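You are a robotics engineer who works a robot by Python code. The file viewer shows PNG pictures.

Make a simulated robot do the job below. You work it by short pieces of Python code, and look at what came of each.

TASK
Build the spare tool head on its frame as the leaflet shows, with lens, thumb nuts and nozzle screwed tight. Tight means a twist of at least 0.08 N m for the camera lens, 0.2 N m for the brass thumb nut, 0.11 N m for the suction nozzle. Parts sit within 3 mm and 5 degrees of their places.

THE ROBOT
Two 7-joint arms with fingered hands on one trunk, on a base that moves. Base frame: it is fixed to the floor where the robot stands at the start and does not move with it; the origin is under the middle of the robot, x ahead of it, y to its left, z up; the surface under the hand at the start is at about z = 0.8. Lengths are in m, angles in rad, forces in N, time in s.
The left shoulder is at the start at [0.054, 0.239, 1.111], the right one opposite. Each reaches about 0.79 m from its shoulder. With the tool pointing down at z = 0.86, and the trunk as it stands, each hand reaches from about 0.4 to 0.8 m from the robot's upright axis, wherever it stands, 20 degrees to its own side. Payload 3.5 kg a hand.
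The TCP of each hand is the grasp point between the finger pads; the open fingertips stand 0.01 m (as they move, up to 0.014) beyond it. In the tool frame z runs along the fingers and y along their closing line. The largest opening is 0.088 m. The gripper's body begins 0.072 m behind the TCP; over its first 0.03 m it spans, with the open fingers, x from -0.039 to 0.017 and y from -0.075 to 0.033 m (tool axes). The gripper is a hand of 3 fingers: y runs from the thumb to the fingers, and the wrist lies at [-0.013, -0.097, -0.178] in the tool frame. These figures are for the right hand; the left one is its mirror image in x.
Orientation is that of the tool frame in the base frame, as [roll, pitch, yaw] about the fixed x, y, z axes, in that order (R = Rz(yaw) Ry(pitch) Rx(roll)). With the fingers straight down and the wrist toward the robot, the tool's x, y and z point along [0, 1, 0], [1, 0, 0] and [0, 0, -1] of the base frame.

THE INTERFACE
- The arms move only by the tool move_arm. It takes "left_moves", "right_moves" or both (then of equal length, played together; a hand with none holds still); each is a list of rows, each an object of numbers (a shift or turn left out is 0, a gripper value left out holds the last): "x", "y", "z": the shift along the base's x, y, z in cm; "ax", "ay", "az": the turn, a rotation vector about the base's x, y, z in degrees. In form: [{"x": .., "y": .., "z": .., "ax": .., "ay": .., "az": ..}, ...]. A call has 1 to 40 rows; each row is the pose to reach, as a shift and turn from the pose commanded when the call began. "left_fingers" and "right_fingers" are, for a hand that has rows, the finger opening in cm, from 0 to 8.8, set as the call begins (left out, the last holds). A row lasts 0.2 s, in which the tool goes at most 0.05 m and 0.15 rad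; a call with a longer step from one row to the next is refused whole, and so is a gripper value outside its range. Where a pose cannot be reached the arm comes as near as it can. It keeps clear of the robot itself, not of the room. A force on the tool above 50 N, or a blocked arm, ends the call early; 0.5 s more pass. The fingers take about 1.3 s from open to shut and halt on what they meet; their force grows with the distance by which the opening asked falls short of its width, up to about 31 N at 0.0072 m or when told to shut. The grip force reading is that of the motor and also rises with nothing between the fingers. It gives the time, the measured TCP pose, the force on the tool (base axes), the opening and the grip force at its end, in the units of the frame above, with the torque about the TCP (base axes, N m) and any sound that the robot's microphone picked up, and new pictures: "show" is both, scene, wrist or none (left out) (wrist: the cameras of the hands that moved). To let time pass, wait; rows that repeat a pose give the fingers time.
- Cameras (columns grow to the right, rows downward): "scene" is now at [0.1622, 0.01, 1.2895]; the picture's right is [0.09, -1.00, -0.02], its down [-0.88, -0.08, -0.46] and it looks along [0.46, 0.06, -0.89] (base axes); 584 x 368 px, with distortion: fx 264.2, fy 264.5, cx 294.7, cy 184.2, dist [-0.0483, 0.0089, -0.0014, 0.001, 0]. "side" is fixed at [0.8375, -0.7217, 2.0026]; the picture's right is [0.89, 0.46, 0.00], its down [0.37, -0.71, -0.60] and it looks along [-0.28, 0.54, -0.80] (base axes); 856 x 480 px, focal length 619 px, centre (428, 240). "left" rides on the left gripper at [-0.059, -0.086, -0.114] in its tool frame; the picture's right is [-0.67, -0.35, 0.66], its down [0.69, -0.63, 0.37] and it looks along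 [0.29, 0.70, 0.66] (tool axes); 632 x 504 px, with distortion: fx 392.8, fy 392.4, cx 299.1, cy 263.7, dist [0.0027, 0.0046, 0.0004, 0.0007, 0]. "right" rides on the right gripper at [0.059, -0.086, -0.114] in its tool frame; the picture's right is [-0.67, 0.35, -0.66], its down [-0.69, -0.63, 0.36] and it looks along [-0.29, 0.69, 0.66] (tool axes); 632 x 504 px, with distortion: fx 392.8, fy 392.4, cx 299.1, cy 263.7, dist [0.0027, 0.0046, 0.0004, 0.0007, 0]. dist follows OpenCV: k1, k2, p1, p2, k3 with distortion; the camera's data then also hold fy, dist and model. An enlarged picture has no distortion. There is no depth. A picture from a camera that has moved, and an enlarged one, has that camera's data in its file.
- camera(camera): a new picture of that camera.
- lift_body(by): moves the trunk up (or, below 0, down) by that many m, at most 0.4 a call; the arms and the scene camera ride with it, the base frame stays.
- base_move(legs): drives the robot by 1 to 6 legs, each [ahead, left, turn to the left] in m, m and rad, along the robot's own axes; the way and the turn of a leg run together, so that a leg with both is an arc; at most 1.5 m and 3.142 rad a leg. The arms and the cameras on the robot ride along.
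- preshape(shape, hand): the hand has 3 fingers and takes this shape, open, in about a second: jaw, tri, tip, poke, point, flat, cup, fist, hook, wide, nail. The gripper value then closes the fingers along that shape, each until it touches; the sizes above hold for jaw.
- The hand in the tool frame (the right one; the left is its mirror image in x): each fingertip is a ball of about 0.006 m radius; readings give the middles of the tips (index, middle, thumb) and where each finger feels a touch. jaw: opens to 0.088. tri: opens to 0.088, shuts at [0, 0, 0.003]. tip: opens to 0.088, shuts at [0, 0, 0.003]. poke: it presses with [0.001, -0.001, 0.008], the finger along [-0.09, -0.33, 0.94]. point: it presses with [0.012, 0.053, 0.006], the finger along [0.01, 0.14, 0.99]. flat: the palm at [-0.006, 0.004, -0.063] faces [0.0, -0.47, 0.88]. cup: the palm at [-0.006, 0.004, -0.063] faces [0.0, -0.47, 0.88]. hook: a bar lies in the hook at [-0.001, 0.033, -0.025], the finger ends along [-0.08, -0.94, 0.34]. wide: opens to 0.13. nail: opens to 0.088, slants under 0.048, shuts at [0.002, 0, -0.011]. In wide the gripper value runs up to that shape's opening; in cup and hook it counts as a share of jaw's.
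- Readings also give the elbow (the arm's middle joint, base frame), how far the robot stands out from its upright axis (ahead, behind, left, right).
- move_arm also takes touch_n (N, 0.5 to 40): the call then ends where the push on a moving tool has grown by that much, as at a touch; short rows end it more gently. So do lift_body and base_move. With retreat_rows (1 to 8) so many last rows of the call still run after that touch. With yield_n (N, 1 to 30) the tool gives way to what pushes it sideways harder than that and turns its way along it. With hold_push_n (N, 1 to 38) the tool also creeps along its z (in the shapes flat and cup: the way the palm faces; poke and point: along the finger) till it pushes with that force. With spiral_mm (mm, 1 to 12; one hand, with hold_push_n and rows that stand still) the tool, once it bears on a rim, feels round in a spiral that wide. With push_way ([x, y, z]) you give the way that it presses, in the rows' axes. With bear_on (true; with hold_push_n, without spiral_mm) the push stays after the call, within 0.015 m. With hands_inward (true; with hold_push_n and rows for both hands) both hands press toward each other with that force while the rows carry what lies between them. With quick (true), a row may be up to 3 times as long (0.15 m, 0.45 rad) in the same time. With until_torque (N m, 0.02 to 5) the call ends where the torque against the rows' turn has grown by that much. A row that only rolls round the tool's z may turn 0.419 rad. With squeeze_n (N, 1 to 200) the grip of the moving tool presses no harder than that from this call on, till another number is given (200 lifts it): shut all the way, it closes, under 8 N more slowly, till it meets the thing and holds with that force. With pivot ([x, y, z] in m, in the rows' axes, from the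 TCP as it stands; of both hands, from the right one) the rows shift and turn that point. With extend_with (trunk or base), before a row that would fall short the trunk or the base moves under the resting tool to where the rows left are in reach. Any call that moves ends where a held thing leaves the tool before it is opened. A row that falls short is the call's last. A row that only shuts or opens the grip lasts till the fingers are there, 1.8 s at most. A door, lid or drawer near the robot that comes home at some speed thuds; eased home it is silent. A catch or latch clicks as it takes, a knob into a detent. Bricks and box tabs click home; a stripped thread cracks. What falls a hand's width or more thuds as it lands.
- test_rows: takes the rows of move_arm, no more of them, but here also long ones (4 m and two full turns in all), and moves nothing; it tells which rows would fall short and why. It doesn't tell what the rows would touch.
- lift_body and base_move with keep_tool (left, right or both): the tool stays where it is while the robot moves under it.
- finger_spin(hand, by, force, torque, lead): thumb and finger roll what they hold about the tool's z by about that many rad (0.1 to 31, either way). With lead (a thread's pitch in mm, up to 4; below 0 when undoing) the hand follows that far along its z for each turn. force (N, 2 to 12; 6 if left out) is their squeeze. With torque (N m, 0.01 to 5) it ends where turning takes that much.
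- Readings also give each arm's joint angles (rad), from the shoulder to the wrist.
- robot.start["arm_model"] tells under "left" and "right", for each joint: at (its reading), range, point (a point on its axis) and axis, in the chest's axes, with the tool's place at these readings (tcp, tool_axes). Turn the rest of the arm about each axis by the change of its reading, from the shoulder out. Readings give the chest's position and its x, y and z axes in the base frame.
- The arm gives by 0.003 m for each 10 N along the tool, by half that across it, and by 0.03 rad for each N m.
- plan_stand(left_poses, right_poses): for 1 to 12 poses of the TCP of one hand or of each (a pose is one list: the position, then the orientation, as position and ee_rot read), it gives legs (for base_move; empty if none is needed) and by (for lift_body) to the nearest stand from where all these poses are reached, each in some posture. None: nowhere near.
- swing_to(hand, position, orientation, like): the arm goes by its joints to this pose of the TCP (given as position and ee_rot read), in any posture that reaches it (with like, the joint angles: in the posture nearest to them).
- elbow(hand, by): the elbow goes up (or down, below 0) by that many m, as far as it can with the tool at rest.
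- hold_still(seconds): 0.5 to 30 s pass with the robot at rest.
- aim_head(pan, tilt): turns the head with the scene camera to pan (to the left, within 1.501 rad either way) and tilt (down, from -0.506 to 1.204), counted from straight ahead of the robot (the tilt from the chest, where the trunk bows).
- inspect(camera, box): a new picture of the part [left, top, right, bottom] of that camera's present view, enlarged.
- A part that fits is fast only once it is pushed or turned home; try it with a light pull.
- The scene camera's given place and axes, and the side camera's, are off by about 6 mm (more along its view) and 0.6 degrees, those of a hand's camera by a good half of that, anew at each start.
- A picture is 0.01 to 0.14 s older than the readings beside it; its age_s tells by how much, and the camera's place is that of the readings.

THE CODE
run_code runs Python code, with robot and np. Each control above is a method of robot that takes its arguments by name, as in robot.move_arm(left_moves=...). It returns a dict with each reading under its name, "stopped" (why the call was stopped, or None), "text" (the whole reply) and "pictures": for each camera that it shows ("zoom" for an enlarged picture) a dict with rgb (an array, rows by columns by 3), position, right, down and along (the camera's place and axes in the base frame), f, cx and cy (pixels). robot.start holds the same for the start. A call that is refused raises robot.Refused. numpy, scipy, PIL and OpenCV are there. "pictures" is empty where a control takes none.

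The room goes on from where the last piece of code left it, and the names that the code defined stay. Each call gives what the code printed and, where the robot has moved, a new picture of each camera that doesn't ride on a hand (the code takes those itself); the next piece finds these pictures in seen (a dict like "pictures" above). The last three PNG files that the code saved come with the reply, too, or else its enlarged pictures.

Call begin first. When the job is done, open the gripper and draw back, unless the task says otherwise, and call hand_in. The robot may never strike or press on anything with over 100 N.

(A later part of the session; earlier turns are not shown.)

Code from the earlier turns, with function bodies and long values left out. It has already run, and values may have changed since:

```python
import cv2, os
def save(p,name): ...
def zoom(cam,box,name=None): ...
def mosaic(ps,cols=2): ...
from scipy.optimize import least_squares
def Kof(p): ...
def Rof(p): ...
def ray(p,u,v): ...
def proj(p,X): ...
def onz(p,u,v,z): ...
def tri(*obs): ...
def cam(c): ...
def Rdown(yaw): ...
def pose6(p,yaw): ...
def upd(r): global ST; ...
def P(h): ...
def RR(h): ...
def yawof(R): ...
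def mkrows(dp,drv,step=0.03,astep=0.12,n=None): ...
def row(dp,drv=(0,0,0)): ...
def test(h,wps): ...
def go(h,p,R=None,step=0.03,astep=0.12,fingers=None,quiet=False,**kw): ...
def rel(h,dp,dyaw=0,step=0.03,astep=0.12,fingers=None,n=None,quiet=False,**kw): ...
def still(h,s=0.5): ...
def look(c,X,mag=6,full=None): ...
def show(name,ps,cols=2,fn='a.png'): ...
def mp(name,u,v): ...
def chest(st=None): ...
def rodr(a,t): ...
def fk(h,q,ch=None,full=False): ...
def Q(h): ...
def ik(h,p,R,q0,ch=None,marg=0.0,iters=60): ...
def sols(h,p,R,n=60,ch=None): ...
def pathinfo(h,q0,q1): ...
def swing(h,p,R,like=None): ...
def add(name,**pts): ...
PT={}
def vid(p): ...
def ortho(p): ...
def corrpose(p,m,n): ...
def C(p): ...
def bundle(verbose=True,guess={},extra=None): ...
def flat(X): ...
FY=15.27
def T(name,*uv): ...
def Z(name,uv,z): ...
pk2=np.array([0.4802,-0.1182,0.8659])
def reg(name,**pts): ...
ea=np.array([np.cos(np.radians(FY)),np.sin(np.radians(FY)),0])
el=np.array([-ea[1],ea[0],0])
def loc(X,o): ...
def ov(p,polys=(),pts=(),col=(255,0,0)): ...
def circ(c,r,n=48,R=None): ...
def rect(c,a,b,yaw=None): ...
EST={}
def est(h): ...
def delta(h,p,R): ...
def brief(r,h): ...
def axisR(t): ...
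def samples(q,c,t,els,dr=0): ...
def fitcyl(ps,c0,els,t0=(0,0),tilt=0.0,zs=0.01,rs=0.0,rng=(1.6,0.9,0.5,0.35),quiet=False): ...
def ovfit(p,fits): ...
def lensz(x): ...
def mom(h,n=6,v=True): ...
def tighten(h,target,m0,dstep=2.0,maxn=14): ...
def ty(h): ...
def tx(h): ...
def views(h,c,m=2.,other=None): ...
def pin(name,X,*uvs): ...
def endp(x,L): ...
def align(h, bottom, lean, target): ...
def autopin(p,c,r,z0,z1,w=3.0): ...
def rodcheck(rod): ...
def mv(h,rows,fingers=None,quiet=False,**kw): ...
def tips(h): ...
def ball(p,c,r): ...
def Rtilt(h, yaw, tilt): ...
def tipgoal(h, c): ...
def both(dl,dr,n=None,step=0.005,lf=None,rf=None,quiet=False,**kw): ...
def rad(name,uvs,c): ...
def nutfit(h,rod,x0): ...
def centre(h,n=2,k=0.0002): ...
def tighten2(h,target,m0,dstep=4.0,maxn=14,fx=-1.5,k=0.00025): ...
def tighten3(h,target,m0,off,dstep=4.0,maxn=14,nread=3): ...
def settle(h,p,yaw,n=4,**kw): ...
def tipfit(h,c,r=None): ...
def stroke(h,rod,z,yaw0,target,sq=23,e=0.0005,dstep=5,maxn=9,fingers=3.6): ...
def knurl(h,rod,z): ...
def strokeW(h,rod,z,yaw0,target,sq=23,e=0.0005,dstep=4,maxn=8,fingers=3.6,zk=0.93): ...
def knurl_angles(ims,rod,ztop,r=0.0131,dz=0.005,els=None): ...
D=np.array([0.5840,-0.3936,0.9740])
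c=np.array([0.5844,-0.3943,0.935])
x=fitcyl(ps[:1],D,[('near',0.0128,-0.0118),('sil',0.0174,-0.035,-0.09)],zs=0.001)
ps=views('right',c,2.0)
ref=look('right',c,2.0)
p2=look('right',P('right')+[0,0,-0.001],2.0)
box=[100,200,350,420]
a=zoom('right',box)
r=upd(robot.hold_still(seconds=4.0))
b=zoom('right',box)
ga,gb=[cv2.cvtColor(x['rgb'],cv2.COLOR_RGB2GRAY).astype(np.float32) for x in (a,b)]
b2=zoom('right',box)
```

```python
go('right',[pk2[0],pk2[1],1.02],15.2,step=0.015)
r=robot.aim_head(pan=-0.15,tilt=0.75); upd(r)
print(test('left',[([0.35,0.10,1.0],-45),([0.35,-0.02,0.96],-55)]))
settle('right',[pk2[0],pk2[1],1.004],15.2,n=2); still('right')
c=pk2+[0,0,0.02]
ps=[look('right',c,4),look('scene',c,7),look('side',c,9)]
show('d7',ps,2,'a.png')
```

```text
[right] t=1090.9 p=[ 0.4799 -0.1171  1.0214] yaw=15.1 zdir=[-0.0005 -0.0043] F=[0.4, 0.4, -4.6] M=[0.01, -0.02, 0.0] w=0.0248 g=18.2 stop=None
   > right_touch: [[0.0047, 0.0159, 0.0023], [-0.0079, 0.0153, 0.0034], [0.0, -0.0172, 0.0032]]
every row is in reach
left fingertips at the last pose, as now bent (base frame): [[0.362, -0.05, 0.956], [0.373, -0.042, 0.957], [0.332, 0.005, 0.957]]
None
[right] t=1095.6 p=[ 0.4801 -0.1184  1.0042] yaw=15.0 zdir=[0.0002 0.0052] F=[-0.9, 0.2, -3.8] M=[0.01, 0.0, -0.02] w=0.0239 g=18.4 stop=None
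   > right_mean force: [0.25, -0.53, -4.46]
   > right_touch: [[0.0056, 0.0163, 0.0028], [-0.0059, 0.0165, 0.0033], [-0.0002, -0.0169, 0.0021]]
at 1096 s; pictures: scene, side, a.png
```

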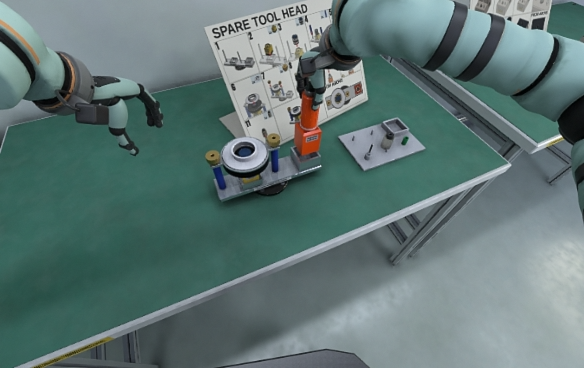

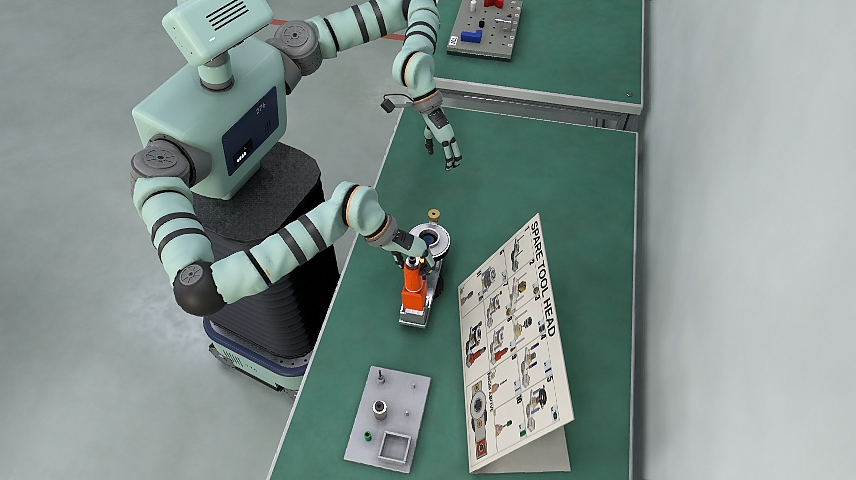

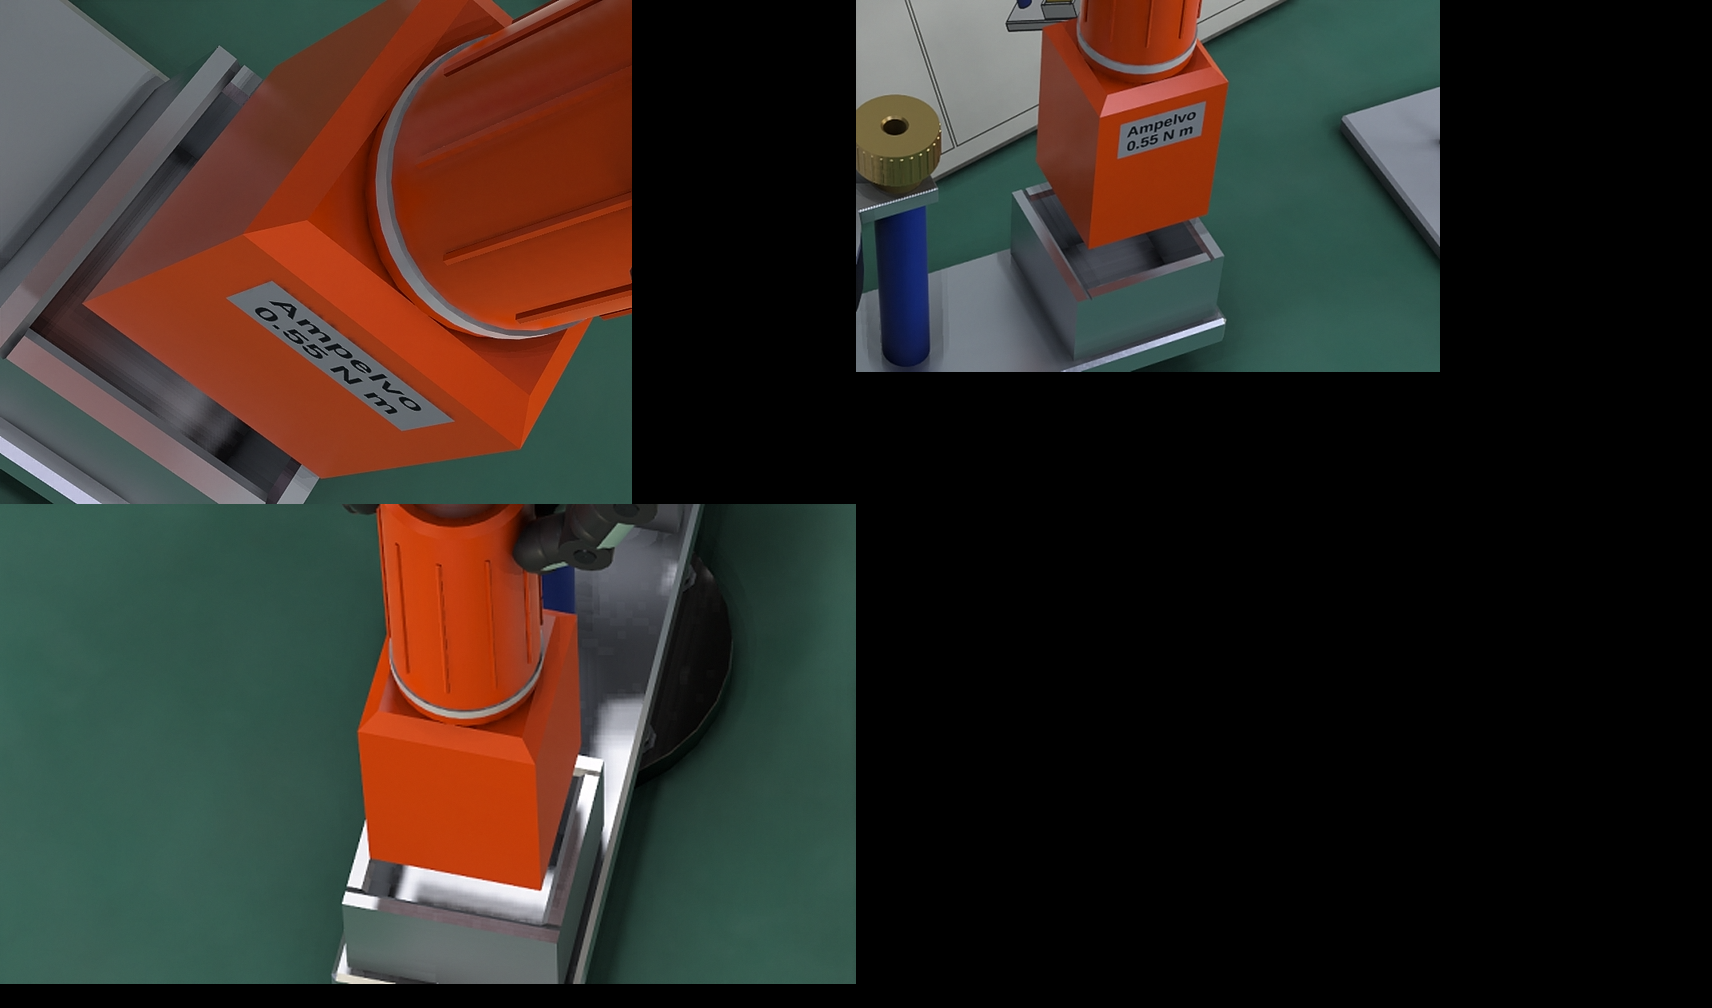

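```python
from scipy.spatial.transform import Rotation as Rot
print({k:PT[k] for k in ['BL2','BR2','FL2','FR2']})
reg('d7',BL2=(220,46))
reg('d7',BL2=(1012,192),FL2=(1079,301),FR2=(1223,257))
reg('d7',FR2=(342,905),BR2=(557,943),BL2=(604,759))
def fitbox(name,obs,c0,W=0.0415,H=0.058):
    sg={'FL':(-1,1),'FR':(-1,-1),'BL':(1,1),'BR':(1,-1)}
    def res(x):
        R=Rot.from_euler('z',FY,degrees=True)*Rot.from_rotvec(x[3:6]); r=[]
        for k,uv in obs:
            s=sg[k[1:]]; X=x[:3]+R.apply([s[0]*x[6]/2,s[1]*x[6]/2,x[7] if k[0]=='t' else 0])
            p,a,b=mp(name,*uv); q=C(p); r+=list((proj(q,X)[0]-[a,b])/p['f']*np.linalg.norm(X-q['position'])*1000)
        return np.array(r)
    s=least_squares(res,np.r_[c0,0,0,0,W,H],x_scale=[1e-3]*3+[.02]*3+[1e-3]*2); x=s.x
    print('bottom',x[:3],'rel pk2 (a,l,z) mm',np.array([(x[:3]-pk2)@ea,(x[:3]-pk2)@el,x[2]-pk2[2]])*1000,'rot deg (about a,l,z)',np.degrees(x[3:6]),'W,H',x[6:]*1000,'res',np.abs(s.fun).max())
    return x
x=fitbox('d7',[('bFL',(83,303)),('bFR',(322,479)),('bBL',(272,74)),('tFL',(244,235)),('tFR',(521,448)),
 ('bFL',(1088,249)),('bFR',(1208,214)),('bBL',(1037,162)),('tFL',(1099,117)),('tFR',(1228,82)),('tBL',(1043,32)),
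 ('bFR',(369,859)),('bBR',(541,890)),('bBL',(581,748)),('tFR',(358,730)),('tBR',(535,764)),('tBL',(577,615))],pk2+[0,0,0.012])
```

```text
{'BL2': array([ 0.4986, -0.086 ,  0.8658]), 'BR2': array([ 0.5125, -0.1367,  0.8658]), 'FL2': array([ 0.4477, -0.0997,  0.8658]), 'FR2': array([ 0.4617, -0.1504,  0.8658])}
reg right [ 0.4 -0.8  0.2 -1.4 -0.9 -0.4] res px [0.3 0.1]
reg scene [-0.   0.   0.  -1.2  0.   0.4] res px [ 0.8  0.5 -1.2  1.1  0.4 -1.6]
side resid [array([ 1.1, -1.3]), array([0.2, 0.6]), array([-0.7,  1.2])]
bottom [ 0.4812 -0.119   0.8811] rel pk2 (a,l,z) mm [ 0.7559 -1.082  15.2202] rot deg (about a,l,z) [-0.0746 -0.2121 -0.6419] W,H [41.6887 56.2032] res 0.9047503372608219
at 1096 s; pictures: none, as the robot has not moved
```

```python
rel('right',-0.00076*ea+0.0010*el+np.array([0,0,-0.011]),dyaw=0.6,step=0.003)
c=pk2+[0,0,0.015]
ps=[look('right',c,4),look('scene',c,7),look('side',c,9)]
show('d8',ps,2,'a.png')
```

```text
[right] t=1096.8 p=[ 0.4795 -0.118   0.992 ] yaw=15.4 zdir=[-0.0001  0.0062] F=[-0.8, -0.7, -4.6] M=[0.02, -0.02, -0.01] w=0.0239 g=18.2 stop=None
   > right_touch: [[0.0052, 0.017, 0.0036], [-0.0066, 0.0164, 0.0031], [0.0002, -0.0169, 0.0027]]
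at 1097 s; pictures: scene, side, a.png
```

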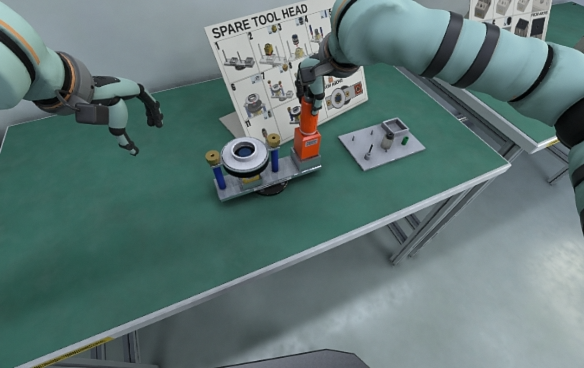

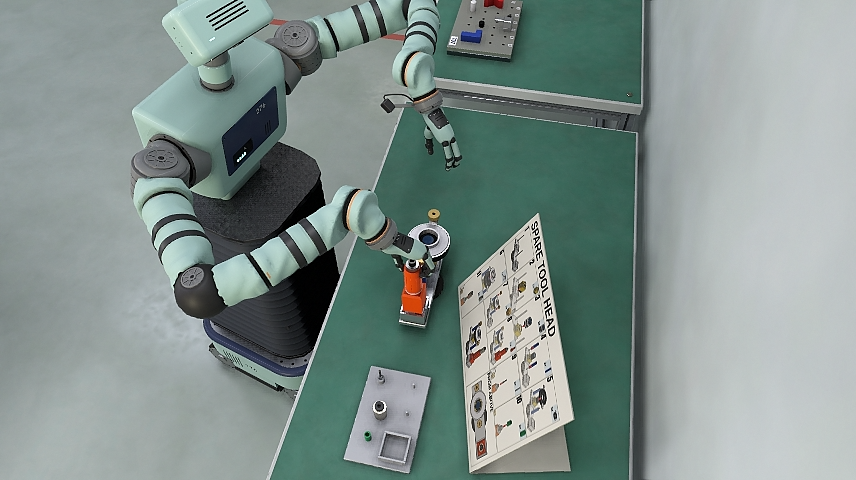

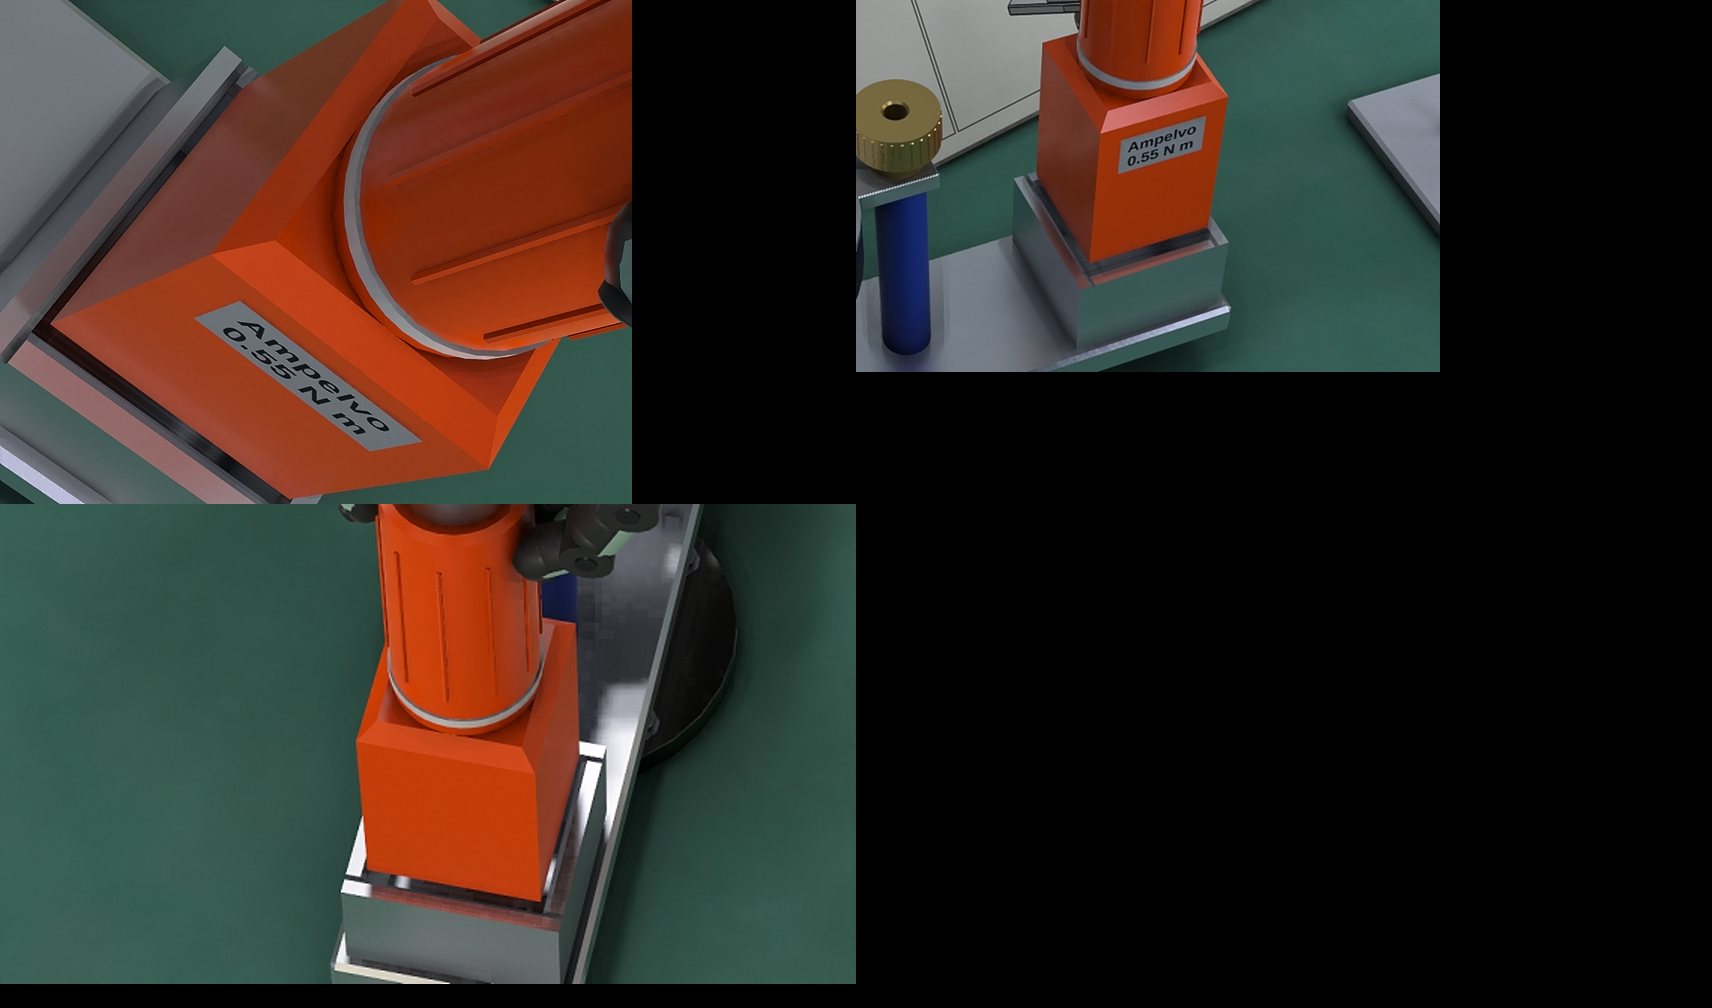

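```python
r=rel('right',[0,0,-0.014],step=0.0015,touch_n=2.5)
if not r['stopped']:
    r=rel('right',[0,0,-0.024],step=0.002,touch_n=3)
still('right')
c=pk2+[0,0,0.015]
ps=[look('right',c,3),look('scene',c,7),look('side',c,9)]
show('d9',ps,2,'a.png')
```

```text
[right] t=1098.8 p=[ 0.48   -0.1167  0.9865] yaw=15.5 zdir=[-0.0027  0.0075] F=[0.0, 0.7, -4.3] M=[0.0, 0.05, 0.01] w=0.0242 g=17.8 stop=stopped in row 7 (right hand): the force on the tool changed by as much as was asked; the commanded pose now lies on the row's line, as far along as the tool got
   > right_touch: [[0.006, 0.0159, 0.0027], [-0.0056, 0.0159, 0.0023], [0.0008, -0.0167, 0.0028]]
[right] t=1099.3 p=[ 0.4801 -0.1167  0.9865] yaw=15.5 zdir=[-0.0027  0.0075] F=[0.2, 0.1, -4.1] M=[0.0, 0.05, 0.01] w=0.0242 g=18.3 stop=None
   > right_mean force: [-0.53, -0.02, -3.81]
   > right_touch: [[0.0053, 0.0163, 0.003], [-0.0053, 0.0157, 0.0028], [0.0007, -0.0172, 0.0019]]
at 1099 s; pictures: scene, side, a.png
```

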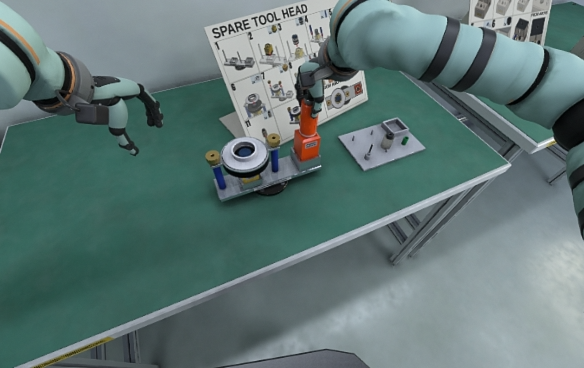

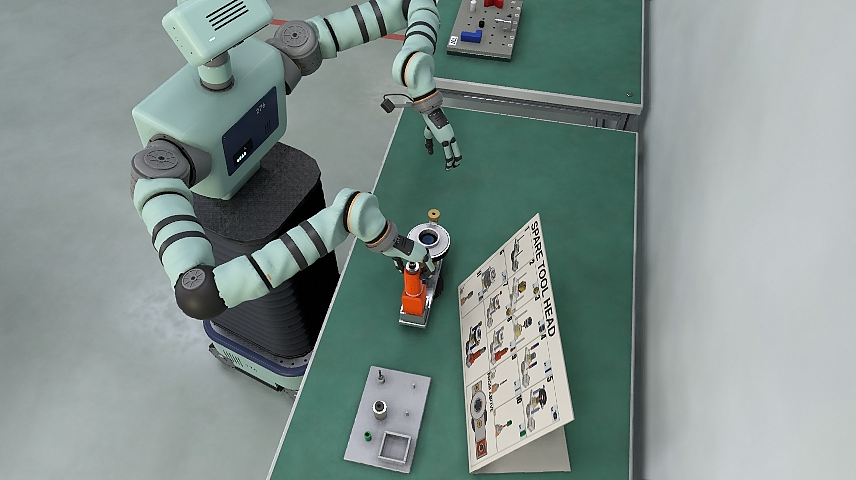

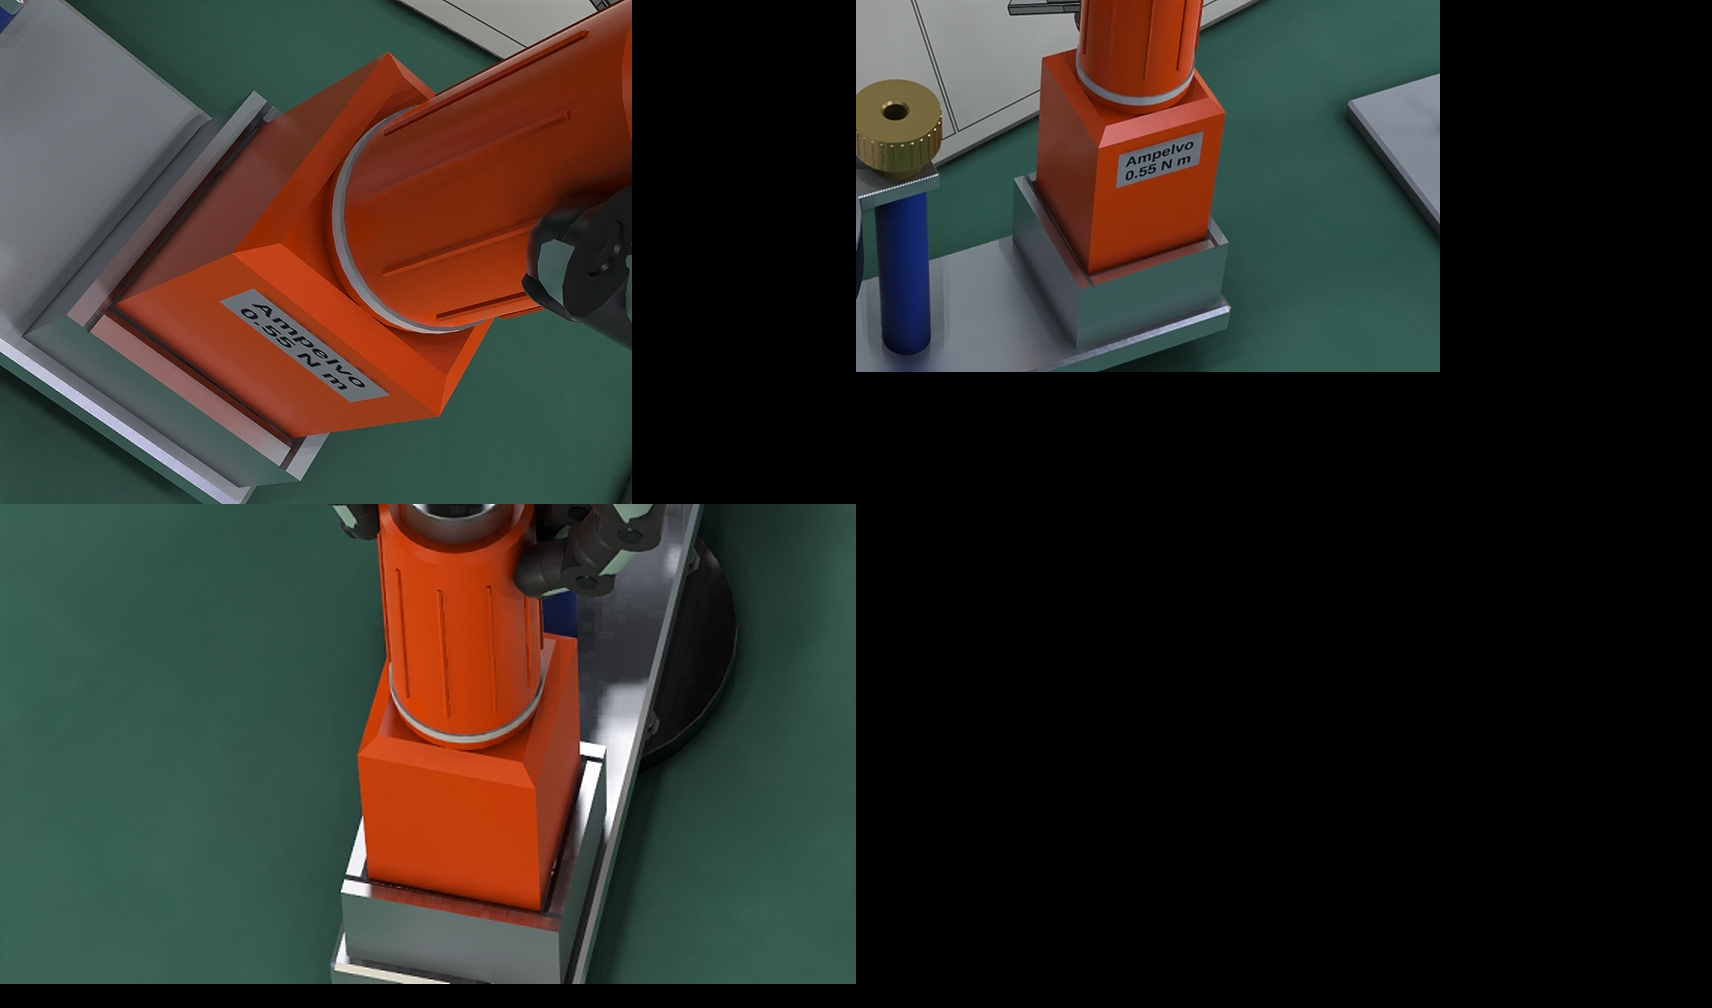

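```python
rel('right',-0.0006*el-0.0002*ea)
r=rel('right',[0,0,-0.012],step=0.001,touch_n=4)
still('right')
```

```text
[right] t=1099.7 p=[ 0.4801 -0.1167  0.9865] yaw=15.5 zdir=[-0.0027  0.0075] F=[-0.4, -0.2, -4.6] M=[0.0, 0.05, 0.02] w=0.0243 g=17.8 stop=None
   > right_touch: [[0.0059, 0.0159, 0.0029], [-0.0057, 0.0157, 0.0023], [0.0, -0.0171, 0.0029]]
[right] t=1102.6 p=[ 0.4781 -0.1193  0.9737] yaw=15.5 zdir=[-0.001   0.0059] F=[-0.1, 0.0, -4.1] M=[0.01, 0.03, 0.0] w=0.0246 g=18.2 stop=None
   > right_touch: [[0.0065, 0.015, 0.0029], [-0.0075, 0.0158, 0.0021], [-0.001, -0.0169, 0.0025]]
[right] t=1103.1 p=[ 0.4781 -0.1193  0.9738] yaw=15.5 zdir=[-0.001   0.0059] F=[0.4, 0.8, -3.4] M=[-0.01, 0.01, 0.0] w=0.0246 g=17.7 stop=None
   > right_mean force: [0.61, 0.16, -4.35]
   > right_touch: [[0.0059, 0.0151, 0.0018], [-0.0066, 0.0159, 0.0033], [-0.0013, -0.0167, 0.0026]]
at 1103 s; pictures: scene, side
```

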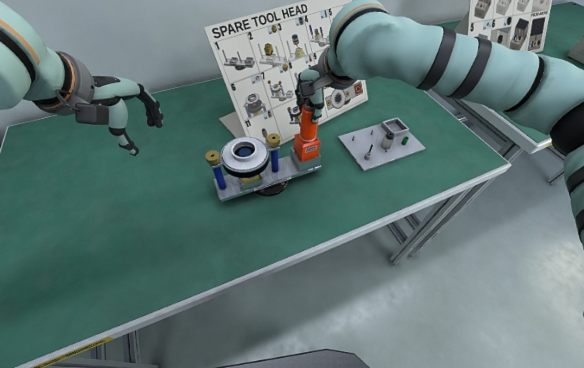

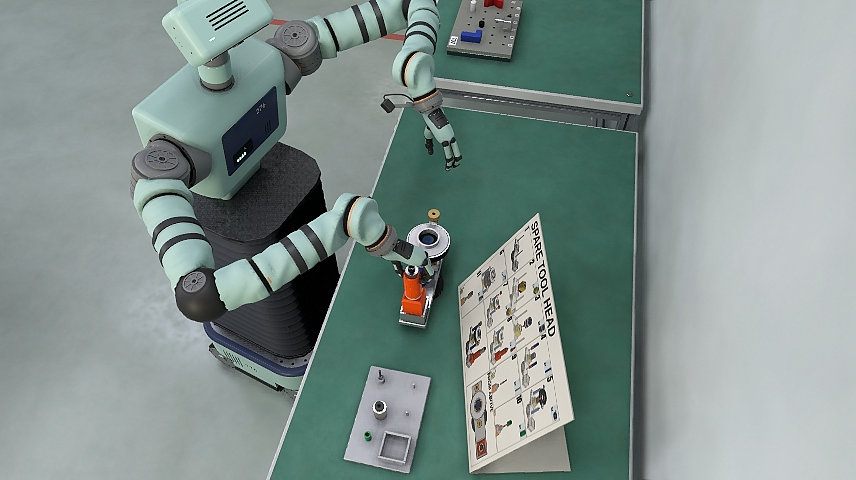

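```python
r=rel('right',[0,0,-0.02],step=0.001,touch_n=6)
still('right')
c=pk2+[0,0,0.015]
ps=[look('right',c,3),look('scene',c,7),look('side',c,9)]
show('d9',ps,2,'a.png')
```

```text
[right] t=1107.4 p=[ 0.4802 -0.1193  0.9603] yaw=15.5 zdir=[-0.001   0.0059] F=[0.9, -0.4, -1.8] M=[-0.02, -0.02, 0.0] w=0.025 g=17.9 stop=stopped in row 19 (right hand): the force on the tool changed by as much as was asked; the commanded pose now lies on the row's line, as far along as the tool got
   > right_touch: [[0.0053, 0.015, 0.0034], [-0.0071, 0.0161, 0.0036], [-0.0008, -0.0172, 0.003]]
[right] t=1107.9 p=[ 0.4802 -0.1194  0.9603] yaw=15.5 zdir=[-0.001   0.0059] F=[0.1, -0.5, -1.6] M=[-0.03, -0.01, -0.01] w=0.025 g=17.9 stop=None
   > right_mean force: [-0.03, 0.29, -2.36]
   > right_touch: [[0.0065, 0.015, 0.0032], [-0.0072, 0.0162, 0.0028], [-0.0006, -0.0174, 0.003]]
at 1108 s; pictures: scene, side, a.png
```

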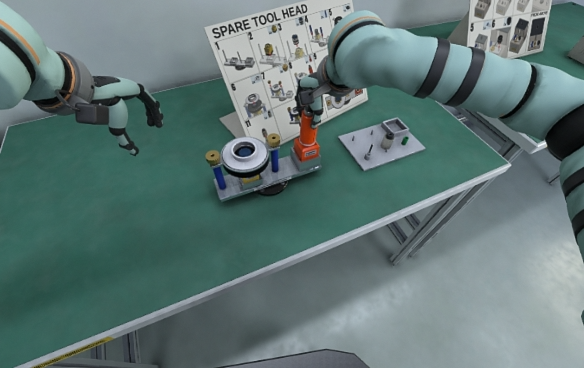

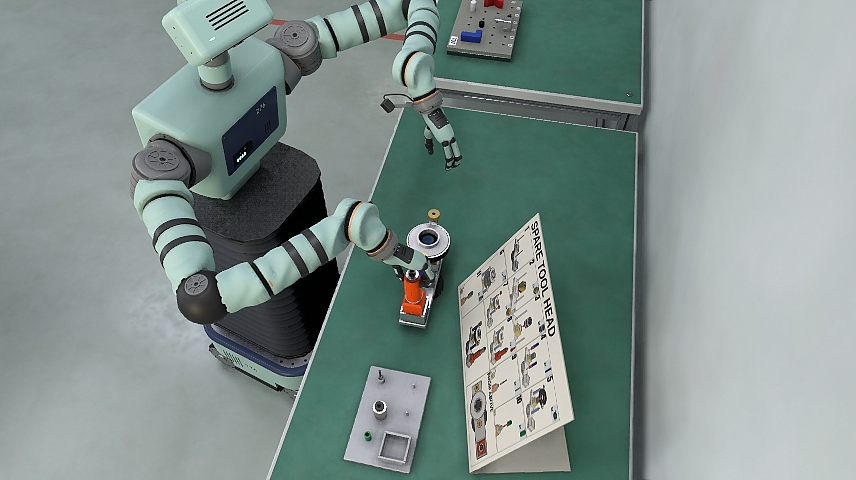

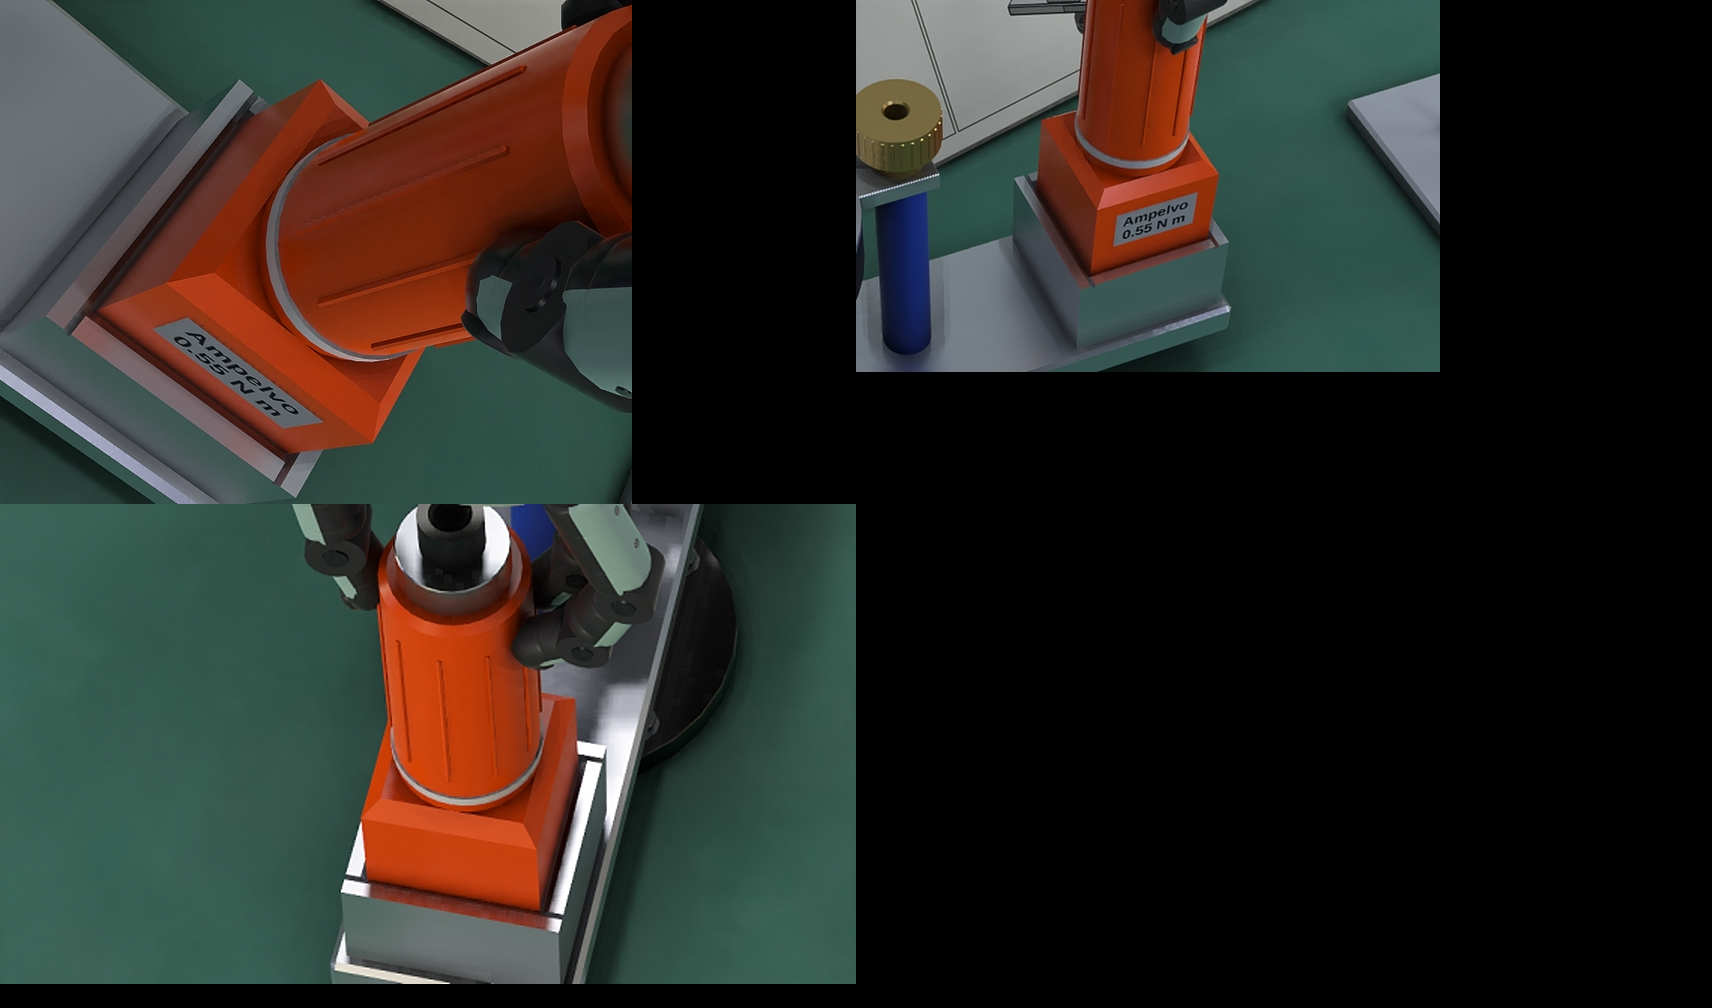

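```python
r=robot.move_arm(right_moves=[{}]*8,hold_push_n=7); upd(r); brief(r,'right')
EST.pop('right',None)
still('right')
r=robot.move_arm(right_moves=[{}]*6,right_fingers=5.5); upd(r); brief(r,'right')
EST.pop('right',None)
go('right',[pk2[0],pk2[1],1.03],15.2,step=0.012)
N0=np.array([pk2[0],pk2[1],0.974+0.0259])
ps=[look('right',N0,6),look('scene',N0,12),look('side',N0,16),look('right',pk2+[0,0,0.03],3)]
show('e1',ps,2,'a.png')
```

```text
[right] t=1109.6 p=[ 0.4785 -0.1168  0.9589] yaw=15.5 zdir=[0.0009 0.0065] F=[0.5, 1.9, 3.2] M=[-0.02, 0.05, 0.01] w=0.0249 g=17.8 stop=None
   > right_mean force: [0.5, 1.33, 2.11]
   > right_touch: [[0.0055, 0.0149, 0.0033], [-0.0065, 0.0162, 0.0024], [-0.001, -0.0168, 0.0038]]
[right] t=1110.1 p=[ 0.4785 -0.1168  0.9589] yaw=15.5 zdir=[0.0009 0.0065] F=[0.9, 1.1, 2.7] M=[-0.02, 0.01, 0.01] w=0.0249 g=18.1 stop=None
   > right_mean force: [0.56, 1.25, 3.06]
   > right_touch: [[0.0066, 0.0149, 0.0033], [-0.0069, 0.0159, 0.0033], [-0.001, -0.0169, 0.0028]]
[right] t=1113.8 p=[ 0.4802 -0.1184  0.9599] yaw=15.5 zdir=[-0.001   0.0059] F=[0.1, 0.6, 0.3] M=[-0.01, -0.04, -0.03] w=0.0571 g=0.0 stop=None
   > right_mean force: [0.2, 0.07, -0.43]
[right] t=1115.4 p=[ 0.4798 -0.119   1.0264] yaw=15.5 zdir=[-0.0027 -0.0039] F=[0.7, -0.2, -0.1] M=[0.01, 0.02, 0.03] w=0.0571 g=0.0 stop=None
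at 1115 s; pictures: scene, side, a.png
```

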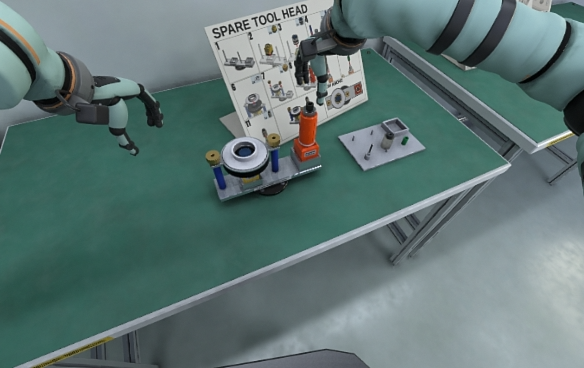

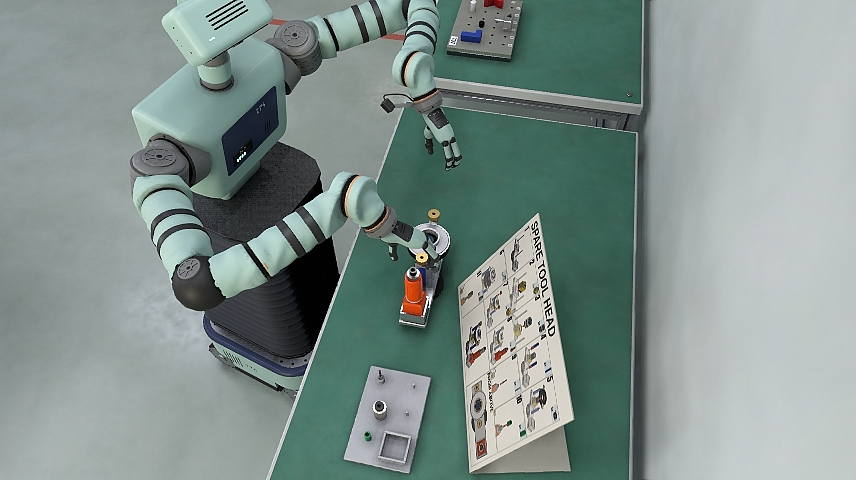

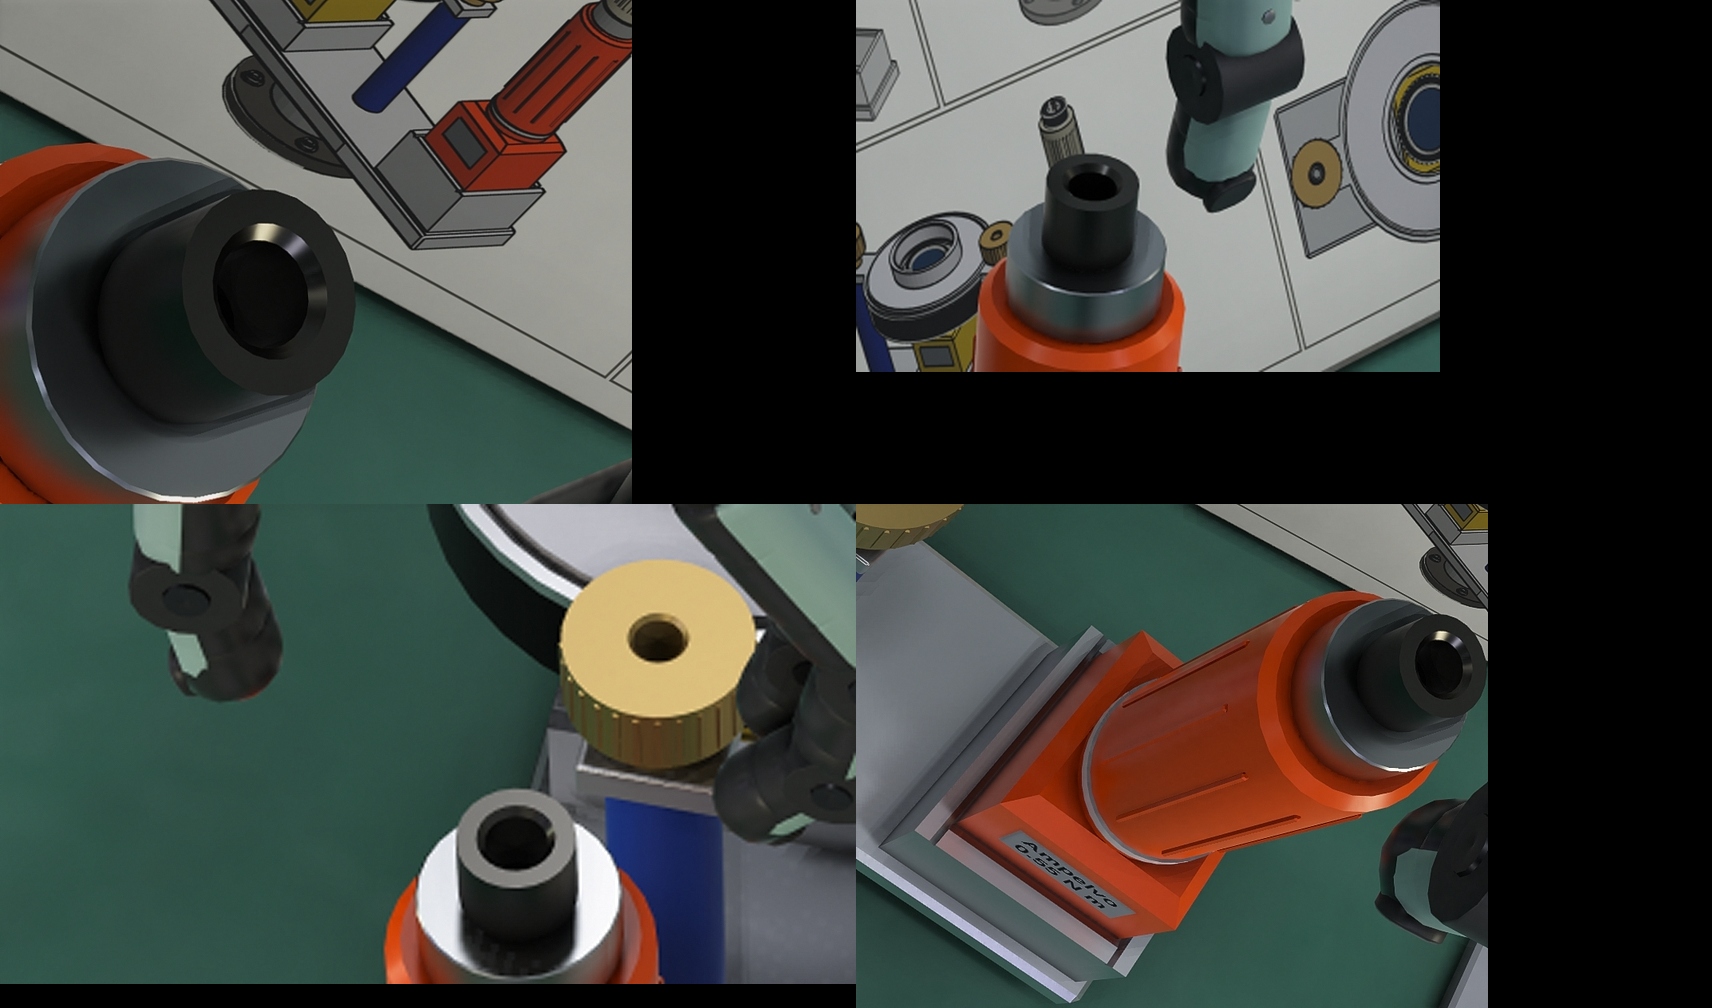

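```python
N=T('e1',(269,291),(1092,181),(516,838))
print(N-N0)
x=fitcyl(ps[:3],N,[('all',0.0074,0)])
```

```text
[ 0.4796 -0.1182  0.9972] [1.1 0.6 0.6]
[-0.0006 -0.     -0.0027]
fit [ 0.4801 -0.1182  0.9975] lean deg [-0. -0.] dr mm 0.00 inliers 60 / 83
at 1115 s; pictures: none, as the robot has not moved
```

```python
N=np.array([0.4801,-0.1182,0.9974])
def bright(p,g=0.45,n=1):
    q=dict(p); q['draw']=(255*(p['rgb']/255.)**g).astype(np.uint8); return q
def avg(c,X,mag,n=6):
    ps=[look(c,X,mag) for i in range(n)]; q=dict(ps[0]); q['rgb']=np.mean([p['rgb'].astype(float) for p in ps],0); return q
ps=[bright(avg('right',N,9,4),0.35),bright(avg('side',N,24,4),0.35)]
show('e2',ps,2,'a.png')
```

```text
at 1115 s; pictures: a.png
```

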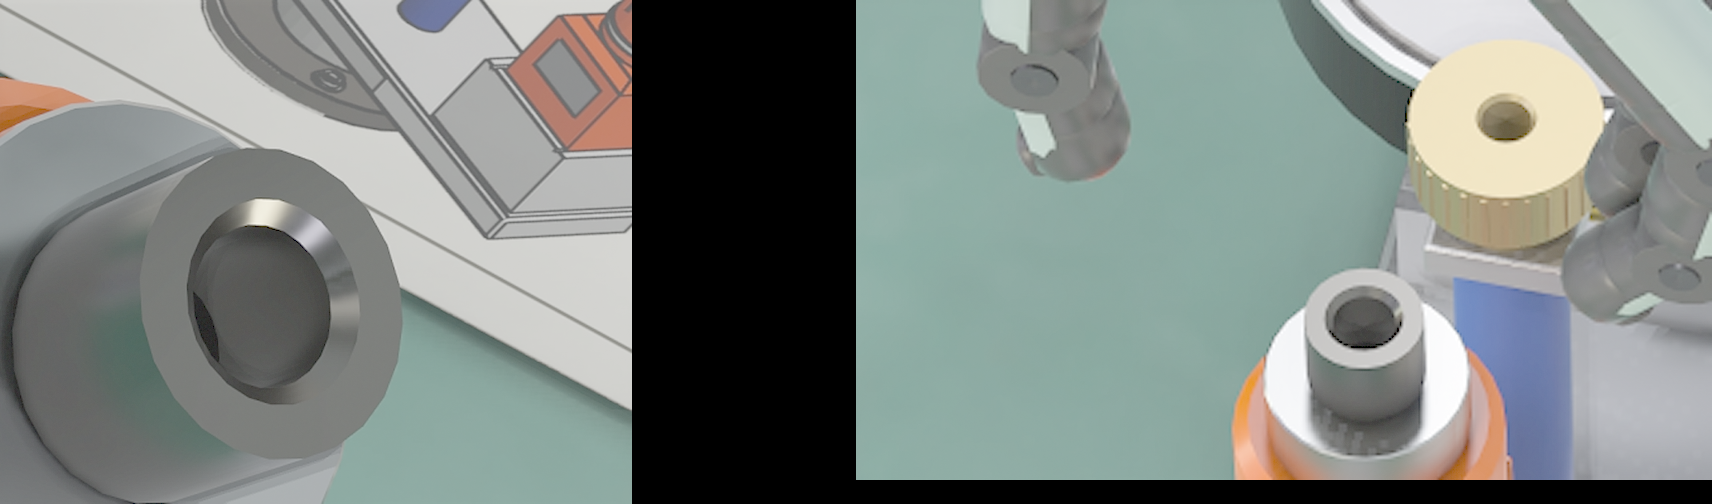

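```python
go('right',[pk2[0],pk2[1]-0.01,1.035],15.2,fingers=2.4)
go('right',[0.4887,-0.2836,1.035],15)
go('right',[0.4887,-0.2836,0.885],15)
r=robot.aim_head(pan=-0.35,tilt=0.75); upd(r)
settle('right',[0.4887,-0.2836,0.880],15,n=2)
c=np.array([0.4887,-0.2836,0.84])
ps=[look('right',c,4),look('scene',c,11),look('side',c,16)]
show('b1',ps,2,'a.png')
```

```text
[right] t=1116.0 p=[ 0.4789 -0.1271  1.0341] yaw=15.5 zdir=[-0.0027 -0.0039] F=[-0.2, -0.2, 0.9] M=[0.01, 0.0, -0.01] w=0.034 g=2.4 stop=None
[right] t=1118.4 p=[ 0.4891 -0.2818  1.0355] yaw=15.2 zdir=[ 0.0014 -0.0027] F=[0.2, 0.1, -0.6] M=[0.01, 0.01, 0.0] w=0.0228 g=0.2 stop=None
[right] t=1120.0 p=[ 0.4878 -0.2833  0.8838] yaw=15.2 zdir=[ 0.0008 -0.0008] F=[0.6, 0.0, -0.2] M=[0.0, 0.02, -0.02] w=0.0228 g=0.0 stop=None
at 1124 s; pictures: scene, side, a.png
```

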